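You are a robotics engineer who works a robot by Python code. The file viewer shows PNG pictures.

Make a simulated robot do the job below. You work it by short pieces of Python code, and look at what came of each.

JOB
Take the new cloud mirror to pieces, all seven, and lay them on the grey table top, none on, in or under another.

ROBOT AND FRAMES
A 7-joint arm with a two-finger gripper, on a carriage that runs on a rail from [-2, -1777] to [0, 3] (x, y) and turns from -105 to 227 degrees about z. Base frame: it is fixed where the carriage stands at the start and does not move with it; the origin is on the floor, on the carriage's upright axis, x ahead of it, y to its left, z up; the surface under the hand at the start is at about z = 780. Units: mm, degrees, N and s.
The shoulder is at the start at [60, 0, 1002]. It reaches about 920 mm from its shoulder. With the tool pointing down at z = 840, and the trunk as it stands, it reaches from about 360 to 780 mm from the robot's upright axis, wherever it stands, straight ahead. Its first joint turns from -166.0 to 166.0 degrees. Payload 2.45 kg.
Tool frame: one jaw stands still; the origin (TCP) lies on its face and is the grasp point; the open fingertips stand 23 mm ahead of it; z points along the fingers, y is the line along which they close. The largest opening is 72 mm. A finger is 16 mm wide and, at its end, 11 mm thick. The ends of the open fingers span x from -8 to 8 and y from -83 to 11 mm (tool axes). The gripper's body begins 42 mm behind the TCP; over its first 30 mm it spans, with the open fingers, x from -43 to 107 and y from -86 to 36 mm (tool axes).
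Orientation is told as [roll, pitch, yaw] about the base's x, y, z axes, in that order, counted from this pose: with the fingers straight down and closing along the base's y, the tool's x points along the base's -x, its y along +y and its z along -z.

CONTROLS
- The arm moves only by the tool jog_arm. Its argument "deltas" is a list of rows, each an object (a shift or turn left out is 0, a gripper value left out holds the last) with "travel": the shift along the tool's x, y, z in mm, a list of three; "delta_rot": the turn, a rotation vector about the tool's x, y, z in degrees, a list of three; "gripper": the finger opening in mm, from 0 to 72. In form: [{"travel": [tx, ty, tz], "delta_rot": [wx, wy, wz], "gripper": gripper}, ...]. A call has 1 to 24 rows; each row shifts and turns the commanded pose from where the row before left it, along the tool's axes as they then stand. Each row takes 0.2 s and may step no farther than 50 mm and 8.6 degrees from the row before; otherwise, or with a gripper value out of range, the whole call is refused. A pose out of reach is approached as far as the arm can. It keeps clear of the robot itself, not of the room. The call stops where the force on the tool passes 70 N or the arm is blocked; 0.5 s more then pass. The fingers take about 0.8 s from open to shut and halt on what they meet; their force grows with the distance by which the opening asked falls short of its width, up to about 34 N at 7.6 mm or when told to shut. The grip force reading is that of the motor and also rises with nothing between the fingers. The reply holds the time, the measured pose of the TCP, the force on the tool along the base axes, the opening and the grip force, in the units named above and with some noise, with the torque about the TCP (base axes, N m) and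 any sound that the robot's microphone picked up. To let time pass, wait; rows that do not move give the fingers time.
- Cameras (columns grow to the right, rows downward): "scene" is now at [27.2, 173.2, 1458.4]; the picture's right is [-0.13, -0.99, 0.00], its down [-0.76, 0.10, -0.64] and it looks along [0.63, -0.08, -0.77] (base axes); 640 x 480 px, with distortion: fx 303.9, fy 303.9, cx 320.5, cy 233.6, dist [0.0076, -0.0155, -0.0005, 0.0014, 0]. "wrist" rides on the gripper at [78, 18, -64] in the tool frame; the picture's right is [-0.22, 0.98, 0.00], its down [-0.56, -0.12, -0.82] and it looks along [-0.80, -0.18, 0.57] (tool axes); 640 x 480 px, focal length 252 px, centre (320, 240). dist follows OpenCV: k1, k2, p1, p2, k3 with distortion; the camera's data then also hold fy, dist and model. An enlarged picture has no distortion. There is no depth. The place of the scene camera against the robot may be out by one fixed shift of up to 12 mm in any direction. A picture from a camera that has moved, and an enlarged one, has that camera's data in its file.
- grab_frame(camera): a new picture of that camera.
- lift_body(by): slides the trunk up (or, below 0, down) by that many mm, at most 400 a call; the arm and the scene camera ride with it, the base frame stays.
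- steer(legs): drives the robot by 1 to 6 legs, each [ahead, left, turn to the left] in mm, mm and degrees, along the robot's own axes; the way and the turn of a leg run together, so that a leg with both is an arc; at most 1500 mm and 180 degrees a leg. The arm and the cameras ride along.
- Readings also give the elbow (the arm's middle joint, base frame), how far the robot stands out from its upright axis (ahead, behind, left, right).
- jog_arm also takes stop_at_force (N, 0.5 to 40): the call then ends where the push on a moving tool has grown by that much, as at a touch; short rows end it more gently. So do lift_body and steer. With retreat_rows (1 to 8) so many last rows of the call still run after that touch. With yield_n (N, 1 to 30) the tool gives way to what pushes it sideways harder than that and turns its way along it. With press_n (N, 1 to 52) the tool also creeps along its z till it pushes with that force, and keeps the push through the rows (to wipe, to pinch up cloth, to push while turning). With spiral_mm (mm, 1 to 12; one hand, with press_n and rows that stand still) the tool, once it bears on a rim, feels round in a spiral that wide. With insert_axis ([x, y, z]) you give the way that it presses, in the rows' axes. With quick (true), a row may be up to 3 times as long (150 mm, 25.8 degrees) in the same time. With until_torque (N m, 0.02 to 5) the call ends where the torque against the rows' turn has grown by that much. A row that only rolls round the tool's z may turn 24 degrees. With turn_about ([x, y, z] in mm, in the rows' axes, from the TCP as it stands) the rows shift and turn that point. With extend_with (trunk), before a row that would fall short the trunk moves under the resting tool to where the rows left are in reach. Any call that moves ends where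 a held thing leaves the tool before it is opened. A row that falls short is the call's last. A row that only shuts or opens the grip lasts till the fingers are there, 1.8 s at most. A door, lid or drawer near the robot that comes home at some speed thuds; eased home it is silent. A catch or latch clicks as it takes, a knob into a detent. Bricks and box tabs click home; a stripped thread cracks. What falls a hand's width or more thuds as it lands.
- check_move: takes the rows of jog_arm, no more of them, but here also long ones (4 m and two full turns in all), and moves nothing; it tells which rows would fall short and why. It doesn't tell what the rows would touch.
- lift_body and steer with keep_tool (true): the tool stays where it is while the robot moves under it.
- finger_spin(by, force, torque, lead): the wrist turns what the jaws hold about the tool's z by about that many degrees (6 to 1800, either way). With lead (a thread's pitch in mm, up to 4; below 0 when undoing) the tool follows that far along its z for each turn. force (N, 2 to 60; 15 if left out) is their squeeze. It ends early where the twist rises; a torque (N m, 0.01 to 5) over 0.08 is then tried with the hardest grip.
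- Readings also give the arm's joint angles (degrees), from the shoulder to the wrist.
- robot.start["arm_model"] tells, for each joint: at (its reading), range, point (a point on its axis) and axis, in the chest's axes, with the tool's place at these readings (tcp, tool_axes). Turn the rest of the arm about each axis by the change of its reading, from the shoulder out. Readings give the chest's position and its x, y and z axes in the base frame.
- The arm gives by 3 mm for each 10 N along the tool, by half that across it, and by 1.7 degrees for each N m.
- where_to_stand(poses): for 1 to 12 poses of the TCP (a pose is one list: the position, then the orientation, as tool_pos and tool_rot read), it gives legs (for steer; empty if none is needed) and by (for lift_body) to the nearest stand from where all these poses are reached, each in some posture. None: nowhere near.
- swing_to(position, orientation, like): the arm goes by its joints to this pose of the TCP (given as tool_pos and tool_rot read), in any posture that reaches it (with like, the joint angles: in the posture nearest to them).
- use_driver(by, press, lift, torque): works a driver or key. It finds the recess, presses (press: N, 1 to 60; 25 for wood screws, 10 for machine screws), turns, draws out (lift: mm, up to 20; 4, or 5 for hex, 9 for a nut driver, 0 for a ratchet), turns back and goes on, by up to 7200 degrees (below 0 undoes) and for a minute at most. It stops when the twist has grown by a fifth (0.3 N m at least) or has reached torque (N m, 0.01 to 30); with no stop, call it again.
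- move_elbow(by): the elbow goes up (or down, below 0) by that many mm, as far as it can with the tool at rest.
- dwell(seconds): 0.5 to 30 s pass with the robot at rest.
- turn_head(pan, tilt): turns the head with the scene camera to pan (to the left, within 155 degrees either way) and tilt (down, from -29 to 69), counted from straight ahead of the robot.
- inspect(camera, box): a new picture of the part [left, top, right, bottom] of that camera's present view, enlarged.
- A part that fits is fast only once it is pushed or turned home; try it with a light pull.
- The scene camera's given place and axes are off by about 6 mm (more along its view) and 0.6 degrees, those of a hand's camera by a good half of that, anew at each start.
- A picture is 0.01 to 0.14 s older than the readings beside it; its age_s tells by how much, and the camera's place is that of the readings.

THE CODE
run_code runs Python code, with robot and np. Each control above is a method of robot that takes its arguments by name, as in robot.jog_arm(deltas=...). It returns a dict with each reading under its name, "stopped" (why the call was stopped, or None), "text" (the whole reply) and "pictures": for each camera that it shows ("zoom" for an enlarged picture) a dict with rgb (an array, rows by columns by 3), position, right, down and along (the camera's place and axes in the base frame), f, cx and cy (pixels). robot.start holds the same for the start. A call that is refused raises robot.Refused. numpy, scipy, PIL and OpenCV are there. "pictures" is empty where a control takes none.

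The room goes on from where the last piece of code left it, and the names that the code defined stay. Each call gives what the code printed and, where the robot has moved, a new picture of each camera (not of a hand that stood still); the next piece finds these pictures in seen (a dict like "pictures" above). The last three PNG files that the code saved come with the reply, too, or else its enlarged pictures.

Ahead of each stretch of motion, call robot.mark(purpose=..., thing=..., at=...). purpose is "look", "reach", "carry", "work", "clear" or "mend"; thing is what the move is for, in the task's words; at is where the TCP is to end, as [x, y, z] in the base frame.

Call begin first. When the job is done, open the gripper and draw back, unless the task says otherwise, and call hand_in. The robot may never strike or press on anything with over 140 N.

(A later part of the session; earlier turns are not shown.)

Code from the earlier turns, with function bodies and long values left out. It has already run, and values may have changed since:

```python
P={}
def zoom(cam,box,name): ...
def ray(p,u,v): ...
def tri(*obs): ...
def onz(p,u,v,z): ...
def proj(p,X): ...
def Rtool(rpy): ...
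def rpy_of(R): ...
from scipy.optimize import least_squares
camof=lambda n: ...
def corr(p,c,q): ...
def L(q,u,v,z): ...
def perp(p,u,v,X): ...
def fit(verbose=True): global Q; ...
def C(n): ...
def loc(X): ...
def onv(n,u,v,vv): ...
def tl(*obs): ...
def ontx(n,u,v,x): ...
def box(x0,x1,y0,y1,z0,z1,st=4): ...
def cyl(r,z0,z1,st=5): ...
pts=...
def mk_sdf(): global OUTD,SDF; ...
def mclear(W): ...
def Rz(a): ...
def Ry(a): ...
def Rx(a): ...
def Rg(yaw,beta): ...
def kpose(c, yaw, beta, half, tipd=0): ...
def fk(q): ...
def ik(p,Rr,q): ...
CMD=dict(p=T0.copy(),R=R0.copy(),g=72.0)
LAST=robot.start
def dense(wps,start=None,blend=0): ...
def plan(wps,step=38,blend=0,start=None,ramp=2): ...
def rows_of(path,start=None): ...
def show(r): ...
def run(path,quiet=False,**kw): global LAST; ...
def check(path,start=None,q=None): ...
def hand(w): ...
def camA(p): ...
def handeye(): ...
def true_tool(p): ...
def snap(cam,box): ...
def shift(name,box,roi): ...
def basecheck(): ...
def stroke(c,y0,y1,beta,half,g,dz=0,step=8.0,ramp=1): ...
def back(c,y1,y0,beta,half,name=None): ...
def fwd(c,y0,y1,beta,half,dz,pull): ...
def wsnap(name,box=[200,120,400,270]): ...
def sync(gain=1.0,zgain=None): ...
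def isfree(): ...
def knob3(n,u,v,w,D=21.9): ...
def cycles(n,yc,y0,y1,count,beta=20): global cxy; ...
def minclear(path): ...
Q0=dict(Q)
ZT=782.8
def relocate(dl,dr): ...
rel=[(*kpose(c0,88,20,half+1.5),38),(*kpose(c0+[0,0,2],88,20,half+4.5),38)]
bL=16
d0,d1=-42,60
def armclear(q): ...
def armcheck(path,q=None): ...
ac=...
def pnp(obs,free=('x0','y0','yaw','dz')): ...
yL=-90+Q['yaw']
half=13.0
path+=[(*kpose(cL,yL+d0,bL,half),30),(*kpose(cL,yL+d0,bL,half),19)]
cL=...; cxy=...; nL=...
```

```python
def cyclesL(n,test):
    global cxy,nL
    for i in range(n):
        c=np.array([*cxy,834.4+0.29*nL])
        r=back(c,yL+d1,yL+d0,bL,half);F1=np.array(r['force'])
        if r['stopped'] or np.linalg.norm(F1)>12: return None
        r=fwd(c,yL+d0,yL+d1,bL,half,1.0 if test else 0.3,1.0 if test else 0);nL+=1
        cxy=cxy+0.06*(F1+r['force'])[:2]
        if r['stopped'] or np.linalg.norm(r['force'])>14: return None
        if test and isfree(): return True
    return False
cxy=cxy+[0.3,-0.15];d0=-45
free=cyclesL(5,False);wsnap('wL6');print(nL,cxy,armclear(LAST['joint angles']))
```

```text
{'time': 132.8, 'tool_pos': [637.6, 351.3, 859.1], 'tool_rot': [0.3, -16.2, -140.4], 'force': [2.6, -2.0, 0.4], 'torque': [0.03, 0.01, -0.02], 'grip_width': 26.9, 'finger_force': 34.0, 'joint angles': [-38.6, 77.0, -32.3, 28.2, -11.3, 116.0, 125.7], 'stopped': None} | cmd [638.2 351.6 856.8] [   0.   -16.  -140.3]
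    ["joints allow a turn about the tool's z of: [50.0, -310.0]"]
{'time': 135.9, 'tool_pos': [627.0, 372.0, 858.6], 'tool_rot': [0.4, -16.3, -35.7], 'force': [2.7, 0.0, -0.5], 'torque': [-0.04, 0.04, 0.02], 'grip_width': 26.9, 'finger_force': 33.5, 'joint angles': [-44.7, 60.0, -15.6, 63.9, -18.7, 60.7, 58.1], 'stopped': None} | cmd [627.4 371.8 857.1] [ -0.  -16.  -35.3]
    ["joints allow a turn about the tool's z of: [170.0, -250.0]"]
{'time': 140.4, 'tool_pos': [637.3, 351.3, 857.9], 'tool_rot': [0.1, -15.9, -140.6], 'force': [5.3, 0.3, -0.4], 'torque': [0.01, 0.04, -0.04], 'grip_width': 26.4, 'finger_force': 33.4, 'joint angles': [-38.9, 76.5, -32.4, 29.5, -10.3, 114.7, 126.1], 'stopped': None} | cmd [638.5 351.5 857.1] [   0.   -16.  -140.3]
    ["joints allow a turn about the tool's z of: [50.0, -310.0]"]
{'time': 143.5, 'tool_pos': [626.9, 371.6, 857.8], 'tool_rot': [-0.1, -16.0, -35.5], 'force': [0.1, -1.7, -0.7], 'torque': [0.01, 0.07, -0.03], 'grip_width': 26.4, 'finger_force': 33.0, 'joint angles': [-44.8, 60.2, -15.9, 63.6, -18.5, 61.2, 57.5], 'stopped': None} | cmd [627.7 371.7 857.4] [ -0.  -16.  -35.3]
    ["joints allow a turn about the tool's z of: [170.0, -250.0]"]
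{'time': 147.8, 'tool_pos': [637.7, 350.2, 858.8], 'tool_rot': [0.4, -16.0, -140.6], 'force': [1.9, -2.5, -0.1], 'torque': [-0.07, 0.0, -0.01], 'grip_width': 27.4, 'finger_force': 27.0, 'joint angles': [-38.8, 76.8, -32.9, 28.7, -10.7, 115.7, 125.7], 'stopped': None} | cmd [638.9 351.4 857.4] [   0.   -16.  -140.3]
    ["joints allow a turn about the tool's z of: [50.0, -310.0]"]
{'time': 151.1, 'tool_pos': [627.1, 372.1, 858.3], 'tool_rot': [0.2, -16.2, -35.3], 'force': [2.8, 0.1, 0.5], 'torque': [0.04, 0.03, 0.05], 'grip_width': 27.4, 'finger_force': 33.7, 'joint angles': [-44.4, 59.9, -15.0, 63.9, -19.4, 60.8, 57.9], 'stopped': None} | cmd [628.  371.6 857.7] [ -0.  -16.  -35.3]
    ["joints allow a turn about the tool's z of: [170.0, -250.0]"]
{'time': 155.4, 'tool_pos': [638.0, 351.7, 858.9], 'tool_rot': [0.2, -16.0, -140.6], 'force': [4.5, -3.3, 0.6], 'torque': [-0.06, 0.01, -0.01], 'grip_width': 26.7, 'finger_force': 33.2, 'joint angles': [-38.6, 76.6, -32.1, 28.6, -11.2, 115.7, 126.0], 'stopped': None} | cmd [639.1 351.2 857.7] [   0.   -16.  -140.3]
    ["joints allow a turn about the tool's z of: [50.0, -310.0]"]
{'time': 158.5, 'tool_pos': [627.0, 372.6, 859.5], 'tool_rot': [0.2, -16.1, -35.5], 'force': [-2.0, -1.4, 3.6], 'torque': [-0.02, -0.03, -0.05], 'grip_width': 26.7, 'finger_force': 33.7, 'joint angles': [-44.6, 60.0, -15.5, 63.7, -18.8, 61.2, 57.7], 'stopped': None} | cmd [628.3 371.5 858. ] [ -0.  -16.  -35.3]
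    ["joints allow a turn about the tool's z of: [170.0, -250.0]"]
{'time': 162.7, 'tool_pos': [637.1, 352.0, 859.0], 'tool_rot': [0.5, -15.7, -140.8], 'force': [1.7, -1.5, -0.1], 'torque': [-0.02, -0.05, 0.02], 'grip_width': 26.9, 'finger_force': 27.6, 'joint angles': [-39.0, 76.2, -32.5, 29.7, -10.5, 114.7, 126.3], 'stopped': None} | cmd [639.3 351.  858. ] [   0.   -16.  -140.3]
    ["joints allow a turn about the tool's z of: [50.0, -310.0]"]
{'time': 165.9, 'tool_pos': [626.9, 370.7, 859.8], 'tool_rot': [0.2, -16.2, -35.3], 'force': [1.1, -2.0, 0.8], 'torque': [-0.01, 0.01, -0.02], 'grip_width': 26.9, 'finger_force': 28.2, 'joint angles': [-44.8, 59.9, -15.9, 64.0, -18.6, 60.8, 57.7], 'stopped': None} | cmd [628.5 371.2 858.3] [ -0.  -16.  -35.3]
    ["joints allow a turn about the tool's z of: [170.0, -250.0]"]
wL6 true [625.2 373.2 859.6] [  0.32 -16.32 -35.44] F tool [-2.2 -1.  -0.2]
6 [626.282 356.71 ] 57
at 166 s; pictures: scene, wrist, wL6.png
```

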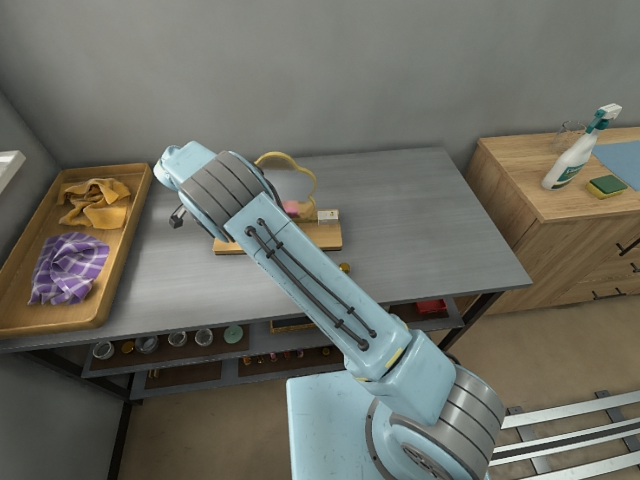

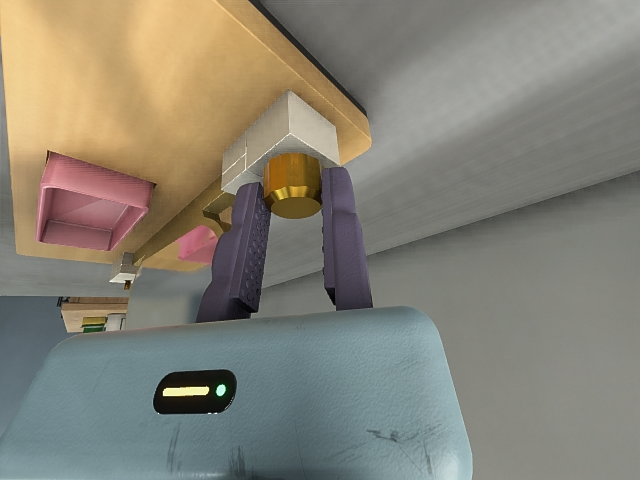

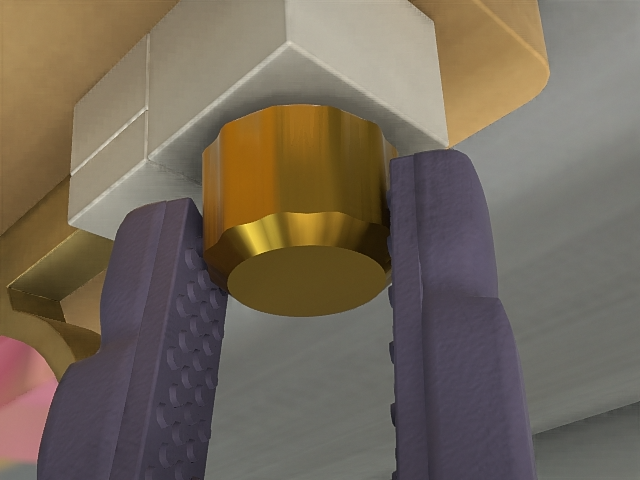

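```python
CMD['p'][2]+=1.5
free=cyclesL(5,False)
if free is False: free=cyclesL(5,True)
wsnap('wL7');print(nL,free,cxy,armclear(LAST['joint angles']))
```

```text
{'time': 170.1, 'tool_pos': [639.0, 352.2, 857.3], 'tool_rot': [0.4, -15.6, -141.0], 'force': [0.9, -2.3, -0.1], 'torque': [-0.06, -0.07, -0.01], 'grip_width': 27.2, 'finger_force': 27.9, 'joint angles': [-39.0, 76.4, -32.9, 29.5, -10.0, 114.7, 126.3], 'stopped': None} | cmd [639.5 350.8 858.2] [   0.   -16.  -140.3]
    ["joints allow a turn about the tool's z of: [50.0, -310.0]"]
{'time': 173.2, 'tool_pos': [625.1, 372.7, 858.3], 'tool_rot': [0.4, -16.0, -35.7], 'force': [-4.0, -3.3, 0.4], 'torque': [0.04, -0.03, -0.03], 'grip_width': 27.2, 'finger_force': 28.4, 'joint angles': [-44.3, 60.0, -14.8, 63.7, -19.6, 61.1, 58.5], 'stopped': None} | cmd [628.6 371.  858.5] [ -0.  -16.  -35.3]
    ["joints allow a turn about the tool's z of: [170.0, -250.0]"]
{'time': 178.0, 'tool_pos': [637.3, 351.5, 859.3], 'tool_rot': [0.2, -15.9, -140.9], 'force': [5.3, -3.7, 0.4], 'torque': [0.08, 0.06, 0.0], 'grip_width': 26.8, 'finger_force': 33.4, 'joint angles': [-38.8, 76.3, -31.9, 29.4, -10.9, 114.9, 126.5], 'stopped': None} | cmd [639.3 350.4 858.5] [   0.   -16.  -140.3]
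    ["joints allow a turn about the tool's z of: [50.0, -310.0]"]
{'time': 181.1, 'tool_pos': [626.9, 372.1, 858.2], 'tool_rot': [0.4, -16.5, -36.1], 'force': [-0.2, -3.2, 2.7], 'torque': [0.01, -0.01, 0.01], 'grip_width': 26.8, 'finger_force': 33.3, 'joint angles': [-44.8, 59.9, -15.6, 63.9, -19.1, 60.8, 58.7], 'stopped': None} | cmd [628.4 370.6 858.8] [ -0.  -16.  -35.3]
    ["joints allow a turn about the tool's z of: [170.0, -250.0]"]
{'time': 185.5, 'tool_pos': [637.4, 351.2, 858.0], 'tool_rot': [0.5, -15.7, -141.2], 'force': [1.5, -3.8, 0.4], 'torque': [-0.14, 0.04, 0.08], 'grip_width': 26.5, 'finger_force': 33.3, 'joint angles': [-39.0, 76.4, -32.4, 29.4, -10.5, 114.6, 126.8], 'stopped': None} | cmd [639.6 350.  858.8] [   0.   -16.  -140.3]
    ["joints allow a turn about the tool's z of: [50.0, -310.0]"]
{'time': 188.7, 'tool_pos': [626.9, 372.6, 859.1], 'tool_rot': [0.4, -16.2, -35.7], 'force': [-0.8, 1.1, 1.2], 'torque': [-0.03, -0.02, -0.01], 'grip_width': 26.5, 'finger_force': 33.5, 'joint angles': [-44.9, 59.8, -15.8, 64.2, -18.6, 60.5, 58.1], 'stopped': None} | cmd [628.7 370.2 859.1] [ -0.  -16.  -35.3]
    ["joints allow a turn about the tool's z of: [170.0, -250.0]"]
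{'time': 192.9, 'tool_pos': [638.6, 352.7, 859.5], 'tool_rot': [0.6, -15.9, -140.9], 'force': [2.4, -3.3, -0.6], 'torque': [-0.23, -0.18, 0.09], 'grip_width': 27.4, 'finger_force': 32.9, 'joint angles': [-38.9, 76.6, -32.9, 28.9, -10.5, 115.2, 126.4], 'stopped': None} | cmd [639.6 349.8 859.1] [   0.   -16.  -140.3]
    ["joints allow a turn about the tool's z of: [50.0, -310.0]"]
{'time': 196.0, 'tool_pos': [625.8, 373.6, 858.0], 'tool_rot': [0.3, -16.4, -36.0], 'force': [-0.7, -3.2, -0.2], 'torque': [0.11, -0.09, -0.02], 'grip_width': 27.4, 'finger_force': 33.7, 'joint angles': [-44.5, 59.9, -14.7, 63.9, -20.3, 60.9, 59.2], 'stopped': None} | cmd [628.8 370.1 859.4] [ -0.  -16.  -35.3]
    ["joints allow a turn about the tool's z of: [170.0, -250.0]"]
{'time': 200.1, 'tool_pos': [637.9, 351.5, 859.0], 'tool_rot': [0.5, -15.8, -140.8], 'force': [0.7, -4.2, 0.3], 'torque': [-0.02, -0.01, 0.0], 'grip_width': 27.4, 'finger_force': 27.6, 'joint angles': [-38.9, 76.1, -31.6, 29.7, -11.4, 114.5, 126.8], 'stopped': None} | cmd [639.7 349.5 859.4] [   0.   -16.  -140.3]
    ["joints allow a turn about the tool's z of: [50.0, -310.0]"]
{'time': 203.3, 'tool_pos': [627.1, 372.1, 859.5], 'tool_rot': [0.3, -16.6, -36.1], 'force': [0.9, -1.9, 2.5], 'torque': [-0.03, 0.04, 0.05], 'grip_width': 26.8, 'finger_force': 33.8, 'joint angles': [-44.6, 59.9, -15.3, 63.9, -19.7, 60.9, 59.0], 'stopped': None} | cmd [628.9 369.7 859.7] [ -0.  -16.  -35.3]
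    ["joints allow a turn about the tool's z of: [170.0, -250.0]"]
{'time': 207.9, 'tool_pos': [637.8, 351.5, 860.0], 'tool_rot': [0.6, -15.7, -140.7], 'force': [1.5, -1.2, -0.1], 'torque': [-0.16, -0.12, -0.06], 'grip_width': 26.4, 'finger_force': 33.4, 'joint angles': [-39.0, 76.2, -32.2, 29.5, -10.9, 114.6, 126.6], 'stopped': None} | cmd [639.8 349.1 859.7] [   0.   -16.  -140.3]
    ["joints allow a turn about the tool's z of: [50.0, -310.0]"]
{'time': 211.1, 'tool_pos': [626.2, 372.0, 861.3], 'tool_rot': [0.4, -16.5, -36.0], 'force': [0.5, -3.7, -2.0], 'torque': [0.08, -0.11, 0.01], 'grip_width': 26.4, 'finger_force': 33.5, 'joint angles': [-45.0, 59.7, -15.8, 64.2, -19.0, 60.6, 58.7], 'stopped': None} | cmd [629.  369.3 861.7] [ -0.  -16.  -35.3]
    ["joints allow a turn about the tool's z of: [170.0, -250.0]"]
   pull [-0.8, -4.3, -2.4] [626.2, 372.0, 861.3]
   pull [-0.9, -1.0, -6.4] [626.2, 372.0, 861.4]
{'time': 216.1, 'tool_pos': [638.0, 351.7, 860.4], 'tool_rot': [0.6, -15.7, -141.1], 'force': [-0.1, -4.4, -0.2], 'torque': [0.08, 0.03, 0.05], 'grip_width': 26.7, 'finger_force': 33.5, 'joint angles': [-38.9, 76.4, -32.6, 29.1, -10.7, 115.2, 126.4], 'stopped': None} | cmd [639.9 348.8 860. ] [   0.   -16.  -140.3]
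    ["joints allow a turn about the tool's z of: [50.0, -310.0]"]
{'time': 219.3, 'tool_pos': [626.0, 373.8, 860.0], 'tool_rot': [0.4, -16.4, -36.2], 'force': [1.3, -2.2, -1.1], 'torque': [0.04, -0.13, -0.02], 'grip_width': 26.6, 'finger_force': 32.7, 'joint angles': [-44.0, 59.5, -13.8, 64.0, -21.3, 61.0, 59.9], 'stopped': None} | cmd [629.1 369.  862. ] [ -0.  -16.  -35.3]
    ["joints allow a turn about the tool's z of: [170.0, -250.0]"]
   pull [1.9, -1.1, -5.1] [626.0, 373.8, 860.0]
{'time': 223.9, 'tool_pos': [637.5, 350.6, 862.5], 'tool_rot': [0.5, -15.6, -141.3], 'force': [1.5, -2.5, -0.2], 'torque': [-0.07, -0.15, 0.02], 'grip_width': 27.3, 'finger_force': 28.0, 'joint angles': [-38.7, 75.8, -30.8, 29.9, -11.8, 114.1, 127.4], 'stopped': None} | cmd [640.  348.4 860.3] [   0.   -16.  -140.3]
    ["joints allow a turn about the tool's z of: [50.0, -310.0]"]
{'time': 227.1, 'tool_pos': [627.1, 372.8, 862.3], 'tool_rot': [-0.1, -16.5, -36.1], 'force': [-1.6, -4.6, -1.0], 'torque': [-0.09, 0.01, -0.03], 'grip_width': 27.3, 'finger_force': 28.0, 'joint angles': [-44.4, 59.8, -14.7, 63.2, -20.7, 62.1, 59.0], 'stopped': None} | cmd [629.2 368.6 862.3] [ -0.  -16.  -35.3]
    ["joints allow a turn about the tool's z of: [170.0, -250.0]"]
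   pull [0.6, -3.0, -1.7] [628.1, 374.0, 863.3]
   pull [-0.6, -2.7, -1.9] [627.0, 373.4, 866.1]
wL7 true [626.3 374.1 864.6] [  0.09 -16.6  -36.02] F tool [-0.5 -2.6  2.1]
14 True [626.828 353.926] 63
at 228 s; pictures: scene, wrist, wL7.png
```

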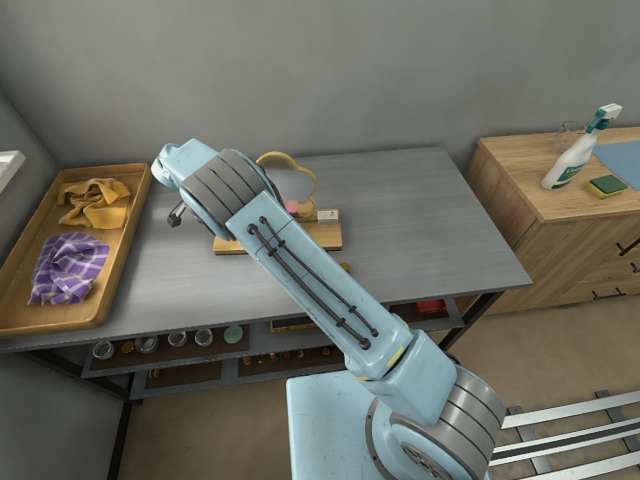

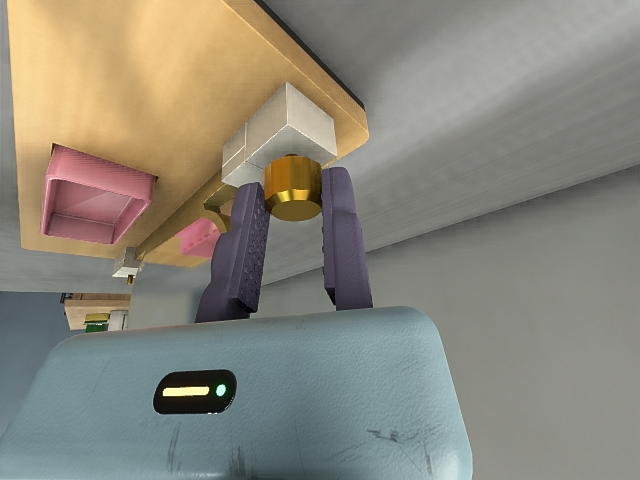

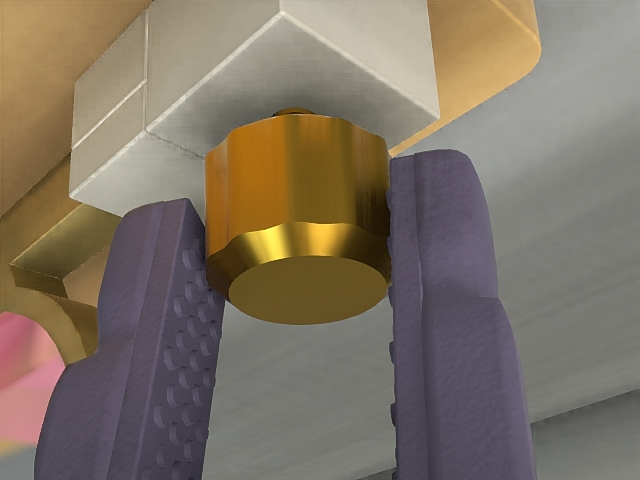

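```python
sync(1.0)
def mid(h=None): return CMD['p']+CMD['R']@[0,-(half if h is None else h),23]
def touch(g,steps=(2,4,5.5,7,8.5,10),f=2.5):
    return run([(CMD['p']-[0,0,d],CMD['R'],g) for d in steps],stop_at_force=f)
cK=np.array([470,460,ZT+6.0]);yk=-65
robot.mark(purpose='carry',thing='left gold knob',at=kpose(cK,yk,bL,half)[0].round(1).tolist())
r=run([(CMD['p']+[0,-0.4,d],CMD['R'],19) for d in (3,7,12)],stop_at_force=7)
if not r['stopped']:
    c0=mid()
    path=plan([(*kpose(c0+[-8,8,14],-39,bL,half),19),(*kpose([520,440,865],-58,bL,half),19),(*kpose(cK+[0,0,40],yk,bL,half),19),(*kpose(cK+[0,0,6],yk,bL,half),19)],blend=8)
    check(path)
    if minclear(path)>9:
        r=run(path);r=touch(19);wsnap('wL8',[200,60,420,225])
```

```text
sync [-2.8  5.9 -0.5] [-0.14 -0.53 -0.68]
{'time': 229.0, 'tool_pos': [625.8, 373.7, 878.5], 'tool_rot': [0.2, -16.5, -36.1], 'force': [-0.3, -0.3, -0.6], 'torque': [0.02, -0.01, 0.01], 'grip_width': 27.3, 'finger_force': 28.8, 'joint angles': [-44.5, 58.5, -14.8, 63.1, -21.1, 63.5, 58.2], 'stopped': None} | cmd [626.4 374.1 877.3] [  0.2 -16.5 -36. ]
    ["joints allow a turn about the tool's z of: [170.0, -250.0]"]
n 8 mirror [29, 53, 88, 121, 147, 169, 168, 164] lowest 793 q [-63.  63. -21.  67. -14.  69.  95.] ikerr 0.2
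every row is in reach
{'time': 231.0, 'tool_pos': [478.5, 470.2, 818.1], 'tool_rot': [0.1, -15.9, -64.9], 'force': [0.9, -0.5, -1.4], 'torque': [0.03, -0.01, 0.01], 'grip_width': 27.3, 'finger_force': 27.7, 'joint angles': [-62.6, 62.6, -21.1, 67.8, -13.7, 68.7, 94.3], 'stopped': None} | cmd [479.1 471.2 816.9] [  0. -16. -65.]
    ["joints allow a turn about the tool's z of: [160.0, -290.0]"]
{'time': 232.6, 'tool_pos': [476.3, 471.0, 811.2], 'tool_rot': [0.1, -15.9, -64.9], 'force': [-0.4, 0.6, 0.3], 'torque': [0.03, -0.03, 0.0], 'grip_width': 27.3, 'finger_force': 27.7, 'joint angles': [-62.7, 63.3, -21.0, 67.6, -13.4, 68.1, 94.7], 'stopped': "stopped in row 6: the force on the tool changed by as much as was asked; the commanded pose now lies on the row's line, as far along as the tool got"} | cmd [476.3 471.  811.2] [  0.1 -15.9 -64.9]
    ["joints allow a turn about the tool's z of: [160.0, -290.0]", "stopped in row 6: the force on the tool changed by as much as was asked; the commanded pose now lies on the row's line, as far along as the tool got"]
wL8 true [476.8 472.1 811.8] [  0.07 -15.9  -64.76] F tool [ 0.6 -0.1 -0.5]
at 233 s; pictures: scene, wrist, wL8.png
```

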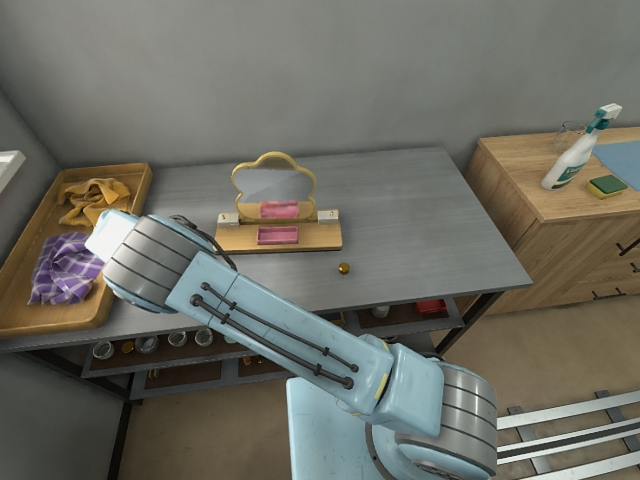

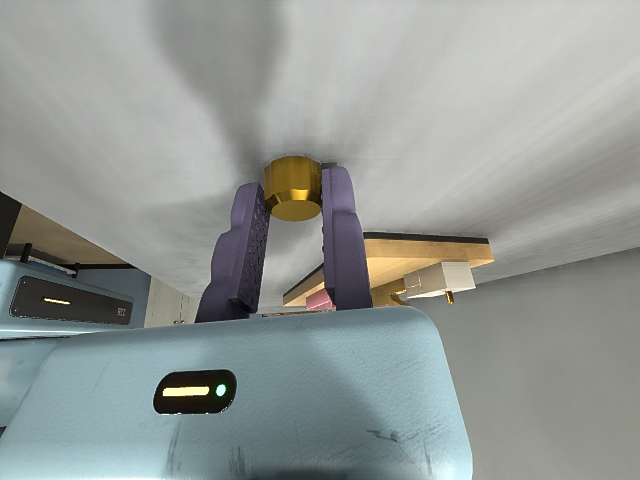

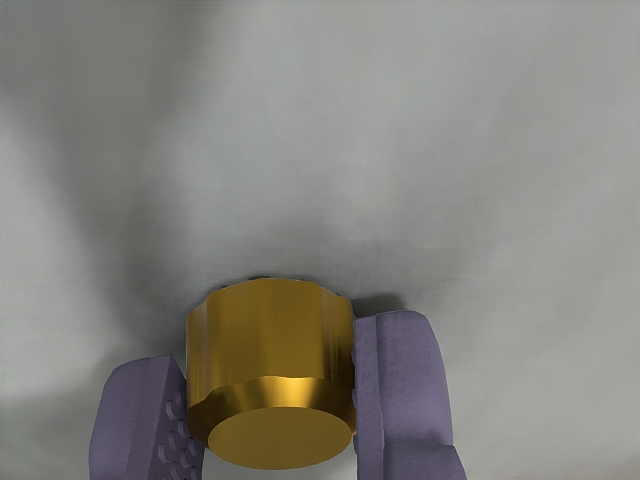

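```python
Qn=dict(Q);Q.update(Q0)
OUT=np.array([onv('sM',*p,-7)[[0,2]] for p in pts])+[0,807.9-Q['zb']];mk_sdf();print((OUT-[0,807.9-Q['zb']]).round().tolist())
Q.update(Qn)
def release(g,dh,up=2):
    Rr=CMD['R'];p=CMD['p']
    return [(p+Rr@[0,1.5,0],Rr,g),(p+Rr@[0,dh,0]+[0,0,up],Rr,g)]
robot.mark(purpose='clear',thing='left gold knob',at=(CMD['p']+[0,0,40]).round(1).tolist())
r=run(release(44,7));sync(1.0)
bC=14;cC=L(Q,146,0,Q['zb']+7);yL=-90+Q['yaw']
path=plan([(CMD['p']+[0,0,50],None,44),(*kpose(cC+[-40,30,62],yL+6,bC,21),44),(*kpose(cC+[0,0,42],yL,bC,21),44)],blend=10)
check(path+[(*kpose(cC,yL,bC,21),44)])
if minclear(path)>9:
    robot.mark(purpose='reach',thing='left clamp of the cloud mirror',at=kpose(cC,yL,bC,15)[0].round(1).tolist())
    r=run(path);wsnap('wC1',[190,40,410,205])
```

```text
[[81.0, 832.0], [98.0, 841.0], [106.0, 864.0], [106.0, 887.0], [97.0, 910.0], [84.0, 928.0], [95.0, 948.0], [96.0, 977.0], [86.0, 997.0], [63.0, 1010.0], [34.0, 1014.0], [17.0, 1032.0], [-15.0, 1040.0], [-44.0, 1029.0], [-61.0, 1002.0], [-86.0, 990.0], [-102.0, 972.0], [-107.0, 950.0], [-103.0, 927.0], [-90.0, 908.0], [-100.0, 885.0], [-103.0, 861.0], [-96.0, 837.0]]
{'time': 233.3, 'tool_pos': [484.3, 474.4, 814.6], 'tool_rot': [0.1, -15.9, -64.9], 'force': [0.8, -0.6, -0.1], 'torque': [0.04, -0.02, 0.0], 'grip_width': 44.2, 'finger_force': 0.1, 'joint angles': [-62.3, 63.9, -21.1, 65.7, -13.9, 69.7, 94.0], 'stopped': None} | cmd [482.6 474.  813.2] [  0.1 -15.9 -64.9]
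    ["joints allow a turn about the tool's z of: [160.0, -290.0]"]
   sync [-0.3  0.2  0.2] [-0.04  0.08  0.13]
n 10 mirror [167, 173, 150, 119, 91, 65, 44, 33, 29, 15] lowest 801 q [-42.  73. -26.  40. -14.  93.  95.] ikerr 0.2
every row is in reach
{'time': 235.6, 'tool_pos': [648.6, 355.6, 878.3], 'tool_rot': [0.0, -14.0, -95.3], 'force': [-0.1, 0.1, -0.3], 'torque': [0.01, 0.01, 0.0], 'grip_width': 44.2, 'finger_force': 0.1, 'joint angles': [-41.4, 70.8, -27.0, 37.6, -16.4, 99.4, 91.9], 'stopped': None} | cmd [645.7 356.  876.9] [  0.  -14.  -95.3]
    ["joints allow a turn about the tool's z of: [90.0, -280.0]"]
wC1 true [647.6 355.5 878.1] [ -0.04 -14.08 -95.27] F tool [ 0.2 -0.1  0.3]
at 236 s; pictures: scene, wrist, wC1.png
```

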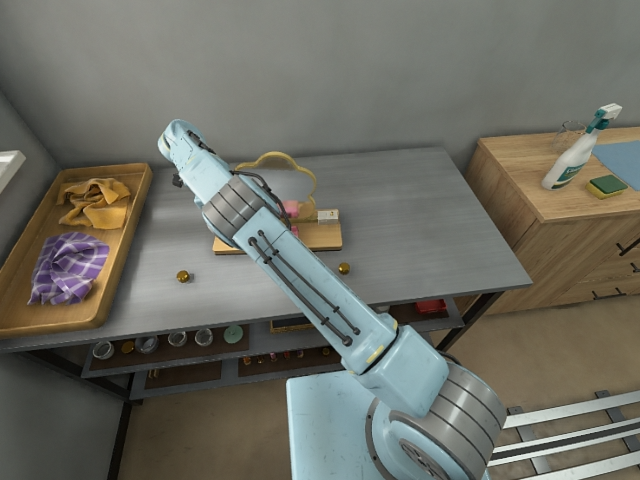

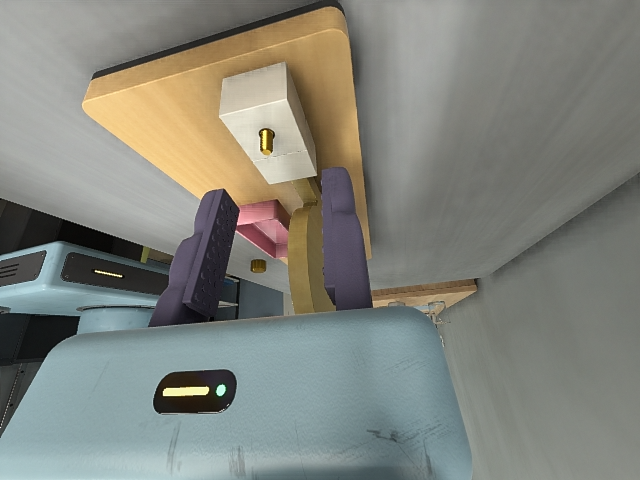

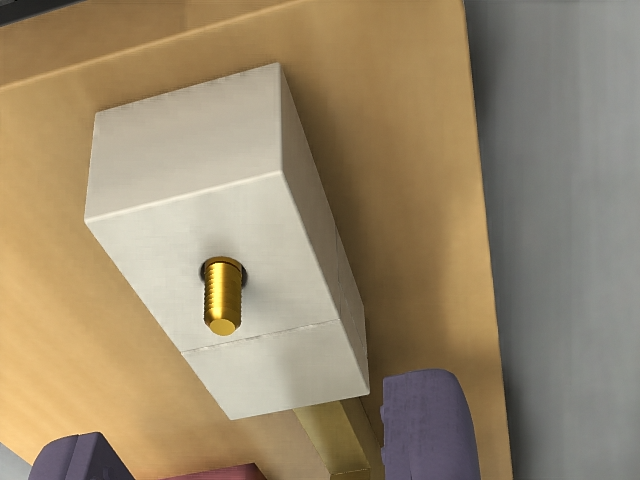

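```python
qq=pnp([('a,w,zb','wC1',280,62),('a,-w,zb','wC1',95,113),('a,w,zt','wC1',283,170),('a,-w,zt','wC1',84,221),('b,w,zt','wC1',341,318),('b,-w,zt','wC1',181,353),('c,w,zt','wC1',370,394),('c,-w,zt','wC1',230,420)])
print(onz(C('wC1'),224,274,Q['zt']))
print('base back edge',onz(C('wC1'),466,20,Q['zb']),onz(C('wC1'),511,460,Q['zb']))
print('bar top',onz(C('wC1'),293,409,Q['zb']+14),onz(C('wC1'),342,400,Q['zb']+14),onz(C('wC1'),331,475,Q['zb']+14),onz(C('wC1'),369,470,Q['zb']+14))
a,b=true_tool(P['wC1'])
for uv in [(384,378),(101,432)]:
    o,d=ray(C('wC1'),*uv);o=b.T@(o-a);d=b.T@d;print('pad corner',(o+d*(8-o[0])/d[0]).round(1))
```

```text
{'x0': np.float64(611.35), 'y0': np.float64(209.55), 'yaw': np.float64(-5.06), 'dz': np.float64(0.61)} 0.11 L [624.7 360.2   0. ] R [598.   58.9   0. ]
[624.3 359.2 828.6]
base back edge [670.1 369.7 805.5] [658.5 237.2 805.5]
bar top [614.4 307.5 819.5] [626.4 306.4 819.5] [611.5 274.7 819.5] [622.1 273.  819.5]
pad corner [ 8.   2.1 20.4]
pad corner [  8.  -43.2  20.5]
at 236 s; pictures: none, as the robot has not moved
```

```python
sync(1.0)
Q.update(x0=611.1,y0=208.5,yaw=-5.1);yL=-90+Q['yaw'];hc=14.4
cC=L(Q,146,0,Q['zb']+7)
path=plan([(*kpose(cC,yL,bC,20.5),44)],step=22)+[(*kpose(cC,yL,bC,16.5),36),(*kpose(cC,yL,bC,hc),32),(*kpose(cC,yL,bC,hc),24)]
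check(path)
if minclear(path)>9:
    r=run(path);wsnap('wC2',[190,100,410,265])
```

```text
sync [ 1.9 -0.4  1.3] [-0.09  0.03  0.02]
n 7 mirror [26, 21, 15, 15, 11, 10, 9] lowest 811 q [-43.  72. -26.  43. -13.  91.  96.] ikerr 0.2
every row is in reach
at 236 s; pictures: scene, wrist
```

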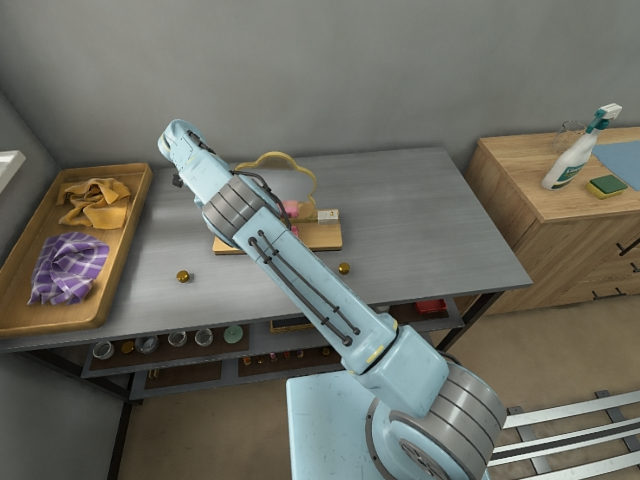

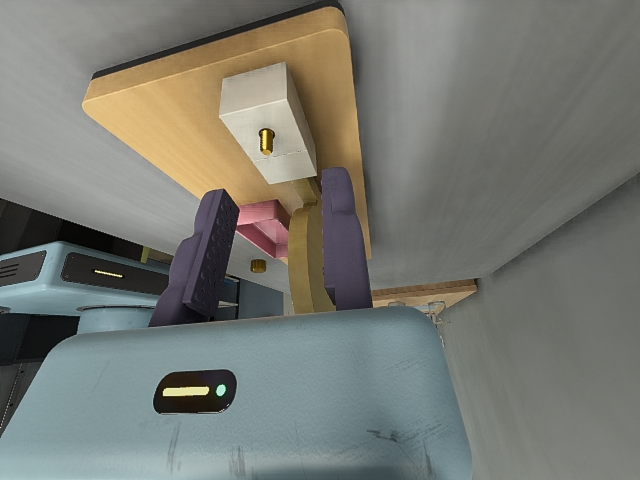

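```python
mc=minclear([(p,Rr,max(g,31)) for p,Rr,g in path]);print(mc)
if mc>8:
    r=run(path);wsnap('wC2',[190,100,410,265])
```

```text
9.526804291051574
{'time': 237.6, 'tool_pos': [639.1, 358.8, 833.9], 'tool_rot': [0.1, -14.1, -95.3], 'force': [-0.2, -0.2, 0.4], 'torque': [0.01, 0.02, -0.01], 'grip_width': 31.0, 'finger_force': 30.9, 'joint angles': [-42.8, 72.3, -26.2, 42.4, -13.1, 91.5, 96.1], 'stopped': None} | cmd [638.9 358.2 834.9] [  0.  -14.  -95.1]
    ["joints allow a turn about the tool's z of: [100.0, -280.0]"]
wC2 true [639.8 360.1 832.9] [  0.06 -14.13 -95.33] F tool [-0.3 -0.2 -0.3]
at 238 s; pictures: scene, wrist, wC2.png
```

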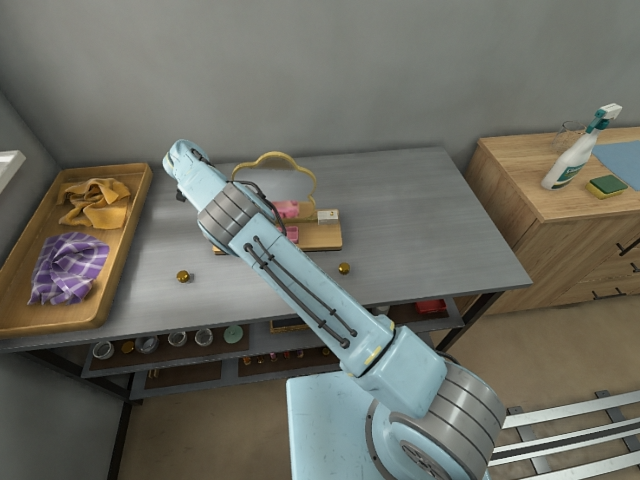

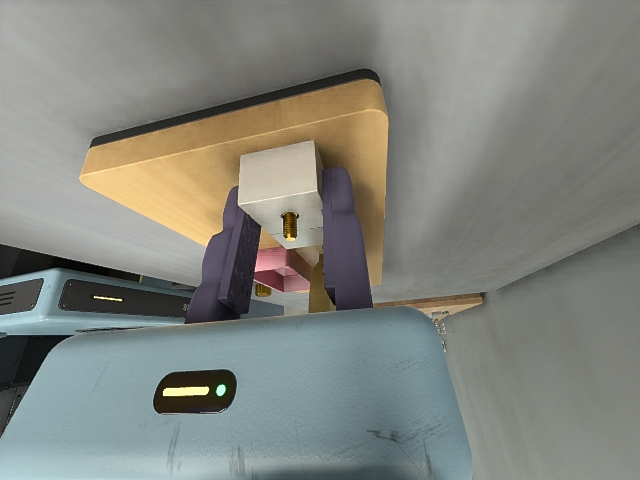

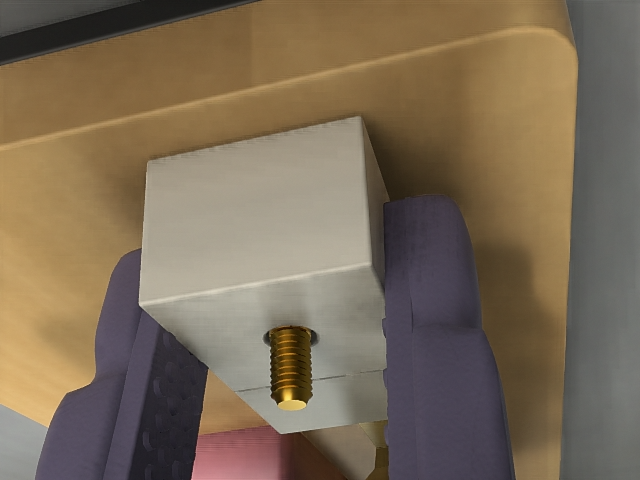

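```python
cP=np.array([560,470,ZT+6]);yp=-85
robot.mark(purpose='carry',thing='left clamp',at=kpose(cP,yp,bC,hc)[0].round(1).tolist())
r=run([(CMD['p']+[0,0,d],CMD['R'],24) for d in (3,8,15,24,33,43)],stop_at_force=8)
wsnap('wC3',[190,40,410,205]);zoom('scene',[205,180,285,240],'sX');
```

```text
{'time': 239.9, 'tool_pos': [639.6, 357.6, 876.9], 'tool_rot': [0.1, -14.1, -95.2], 'force': [0.4, -0.6, 0.1], 'torque': [0.02, -0.03, -0.01], 'grip_width': 31.0, 'finger_force': 30.8, 'joint angles': [-42.9, 69.2, -27.0, 41.5, -15.5, 96.6, 93.3], 'stopped': None} | cmd [638.9 358.2 877.9] [  0.  -14.  -95.1]
    ["joints allow a turn about the tool's z of: [130.0, -280.0]"]
wC3 true [639.2 358.6 877.4] [  0.07 -14.13 -95.14] F tool [-0.6  0.5  0. ]
sX {'position': array([  27.2,  173.2, 1458.1]), 'right': array([-0.1294, -0.9916,  0.    ]), 'down': array([-0.7646,  0.0998, -0.6367]), 'along': array([ 0.6313, -0.0824, -0.7711]), 'f': 2428.8, 'cx': 923.5, 'cy': 428.5, 'age_s': 0.09}
at 240 s; pictures: scene, wrist, wC3.png, sX.png
```

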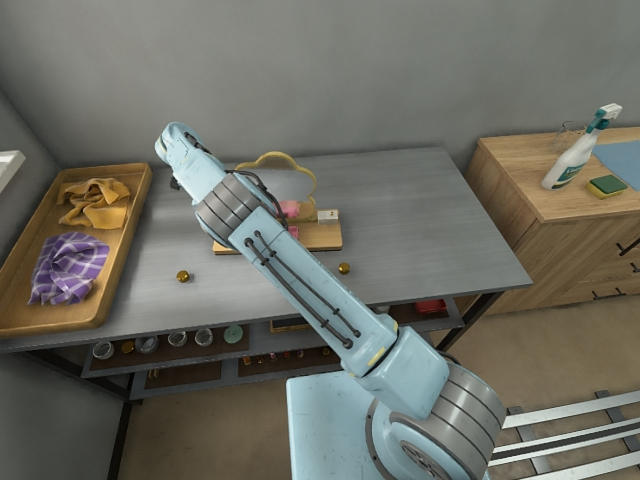

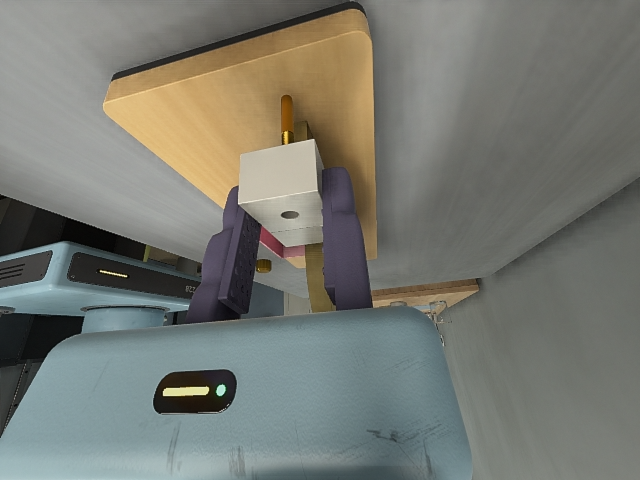

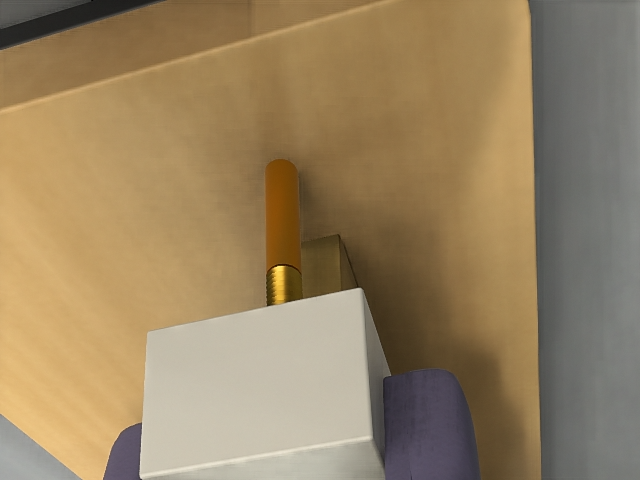

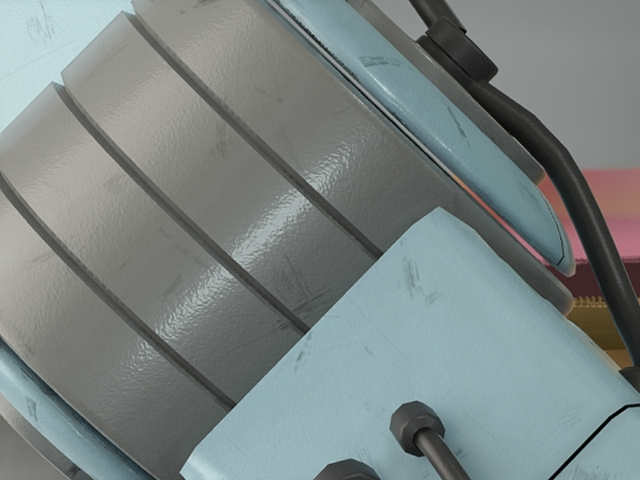

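```python
cP=np.array([440,345,ZT+5.5]);yp=-50
c0=mid(hc)
path=plan([(*kpose(c0+[-14,18,10],yL+1,bC,hc),24),(*kpose([490,365,865],-62,bC,hc),24),(*kpose(cP+[0,0,45],yp,bC,hc),24),(*kpose(cP+[0,0,6],yp,bC,hc),24)],blend=7)
check(path)
if minclear(path)>9:
    robot.mark(purpose='carry',thing='left clamp',at=kpose(cP,yp,bC,hc)[0].round(1).tolist())
    r=run(path);r=touch(24);wsnap('wC4',[200,60,420,225])
    zoom('scene',[205,200,265,245],'sL3')
```

```text
n 10 mirror [34, 42, 44, 53, 71, 93, 114, 134, 134, 134] lowest 792 q [-60.  49. -18. 100. -10.  40.  87.] ikerr 0.1
every row is in reach
{'time': 242.3, 'tool_pos': [447.0, 358.7, 815.2], 'tool_rot': [0.3, -14.1, -50.4], 'force': [0.5, 0.0, 0.1], 'torque': [-0.05, -0.01, 0.02], 'grip_width': 31.0, 'finger_force': 31.4, 'joint angles': [-60.3, 49.5, -18.8, 99.9, -9.6, 39.3, 87.4], 'stopped': None} | cmd [447.5 358.5 816.6] [ -0. -14. -50.]
    ["joints allow a turn about the tool's z of: [190.0, -300.0]"]
{'time': 243.4, 'tool_pos': [447.3, 358.6, 812.9], 'tool_rot': [0.2, -14.2, -50.4], 'force': [0.7, 0.6, 0.8], 'torque': [-0.01, -0.03, -0.04], 'grip_width': 31.0, 'finger_force': 31.1, 'joint angles': [-60.3, 49.7, -18.8, 99.9, -9.5, 39.1, 87.5], 'stopped': "stopped in row 3: the force on the tool changed by as much as was asked; the commanded pose now lies on the row's line, as far along as the tool got"} | cmd [447.3 358.6 812.9] [  0.2 -14.2 -50.4]
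    ["joints allow a turn about the tool's z of: [190.0, -300.0]", "stopped in row 3: the force on the tool changed by as much as was asked; the commanded pose now lies on the row's line, as far along as the tool got"]
wC4 true [446.  359.5 813. ] [  0.26 -14.11 -50.46] F tool [-0.2  0.9 -0.8]
sL3 {'position': array([  27.2,  173.2, 1458.1]), 'right': array([-0.1294, -0.9916,  0.    ]), 'down': array([-0.7646,  0.0997, -0.6367]), 'along': array([ 0.6313, -0.0824, -0.7711]), 'f': 3239.6, 'cx': 1231.8, 'cy': 357.8, 'age_s': 0.076}
at 243 s; pictures: scene, wrist, wC4.png, sL3.png
```

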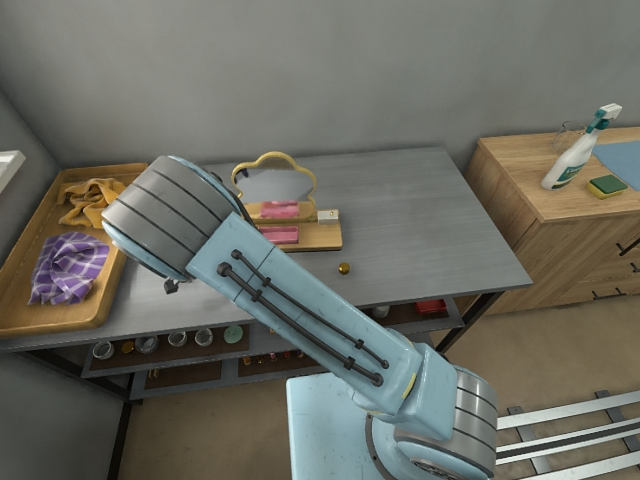

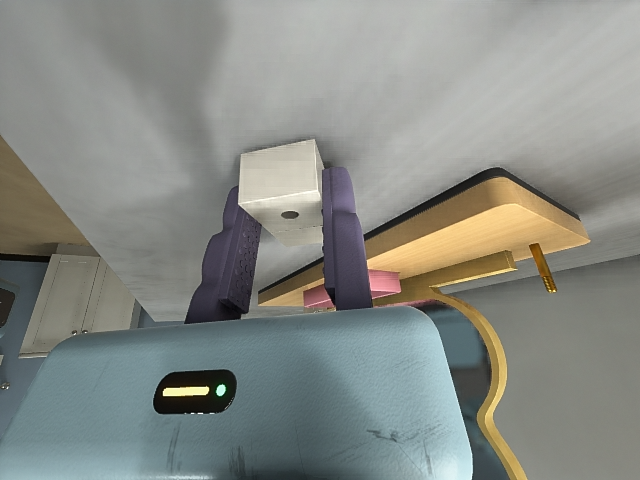

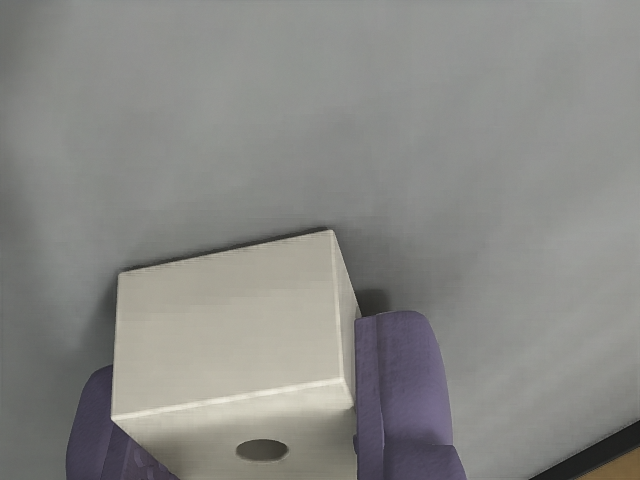

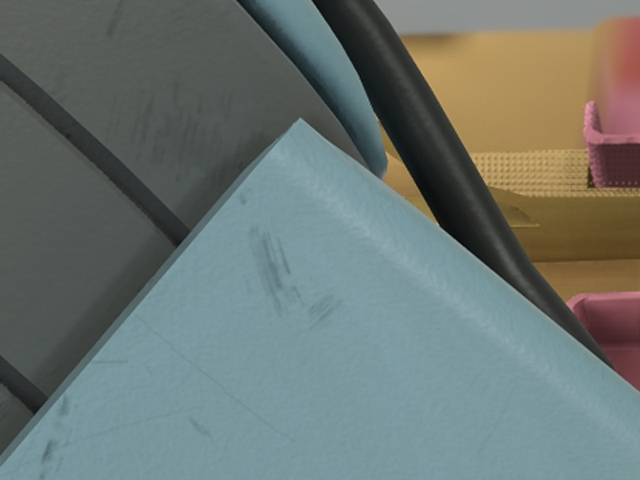

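```python
zoom('wrist',[465,225,565,300],'wE')
robot.mark(purpose='clear',thing='left clamp',at=(CMD['p']+[0,0,45]).round(1).tolist())
r=run(release(44,6));sync(1.0)
yR=90+Q['yaw'];cC=L(Q,-147,0,Q['zb']+7)+[-1,-1,0]
path=plan([(CMD['p']+[0,0,55],None,44),(*kpose([465,180,870],15,bC,21),44),(*kpose(cC+[-55,-8,55],yR-12,bC,21),44),(*kpose(cC+[0,0,42],yR,bC,21),44)],blend=10)
check(path+[(*kpose(cC,yR,bC,21),44)]);ac=armcheck(path);print(ac)
if minclear(path)>12 and min(ac)>10:
    robot.mark(purpose='reach',thing='right clamp of the cloud mirror',at=kpose(cC,yR,bC,hc)[0].round(1).tolist())
    r=run(path);wsnap('wD1',[190,40,410,205]);zoom('scene',[205,200,265,245],'sL3')
```

```text
wE {'position': array([400.9, 441. , 855.9]), 'right': array([0.8863, 0.4595, 0.0574]), 'down': array([ 0.1195, -0.3468,  0.9303]), 'along': array([ 0.4474, -0.8176, -0.3622]), 'f': 1613.5, 'cx': -928.0, 'cy': 96.0, 'age_s': 0.065}
{'time': 244.3, 'tool_pos': [451.7, 362.3, 813.9], 'tool_rot': [0.2, -14.2, -50.4], 'force': [0.1, 0.3, 0.1], 'torque': [0.04, 0.0, 0.01], 'grip_width': 43.4, 'finger_force': 0.1, 'joint angles': [-60.1, 50.0, -18.8, 98.7, -9.8, 40.2, 87.1], 'stopped': None} | cmd [451.9 362.4 814.9] [  0.2 -14.2 -50.4]
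    ["joints allow a turn about the tool's z of: [190.0, -300.0]"]
   sync [-1.4  1.1 -1.6] [ 0.03  0.04 -0.03]
n 23 mirror [132, 133, 132, 127, 125, 123, 123, 123, 121, 117, 110, 93, 75, 60, 50, 44, 44, 46, 50, 33, 19, 18, 17] lowest 801 q [ 28.  54.  45. 104. -48.  42. -62.] ikerr 0.2
every row is in reach
[155, 159, 159, 155, 152, 149, 148, 145, 141, 138, 135, 128, 119, 111, 106, 101, 97, 97, 99, 85, 72, 68]
{'time': 249.1, 'tool_pos': [579.6, 57.2, 877.7], 'tool_rot': [0.4, -14.2, 85.1], 'force': [-1.2, 0.2, 0.3], 'torque': [-0.04, 0.03, 0.0], 'grip_width': 43.4, 'finger_force': 0.1, 'joint angles': [30.0, 50.1, 47.9, 102.7, -44.9, 47.9, -67.9], 'stopped': None} | cmd [575.6  57.4 876.9] [  0.  -14.   84.9]
    ["joints allow a turn about the tool's z of: [360.0, -120.0]"]
wD1 true [578.6  56.2 877. ] [  0.4  -14.15  85.14] F tool [-0.2  1.2 -0.3]
sL3 {'position': array([  27.4,  173.2, 1458.1]), 'right': array([-0.1294, -0.9916,  0.    ]), 'down': array([-0.7647,  0.0997, -0.6366]), 'along': array([ 0.6312, -0.0824, -0.7712]), 'f': 3239.6, 'cx': 1231.8, 'cy': 357.8, 'age_s': 0.088}
at 249 s; pictures: scene, wrist, wE.png, wD1.png, sL3.png
```

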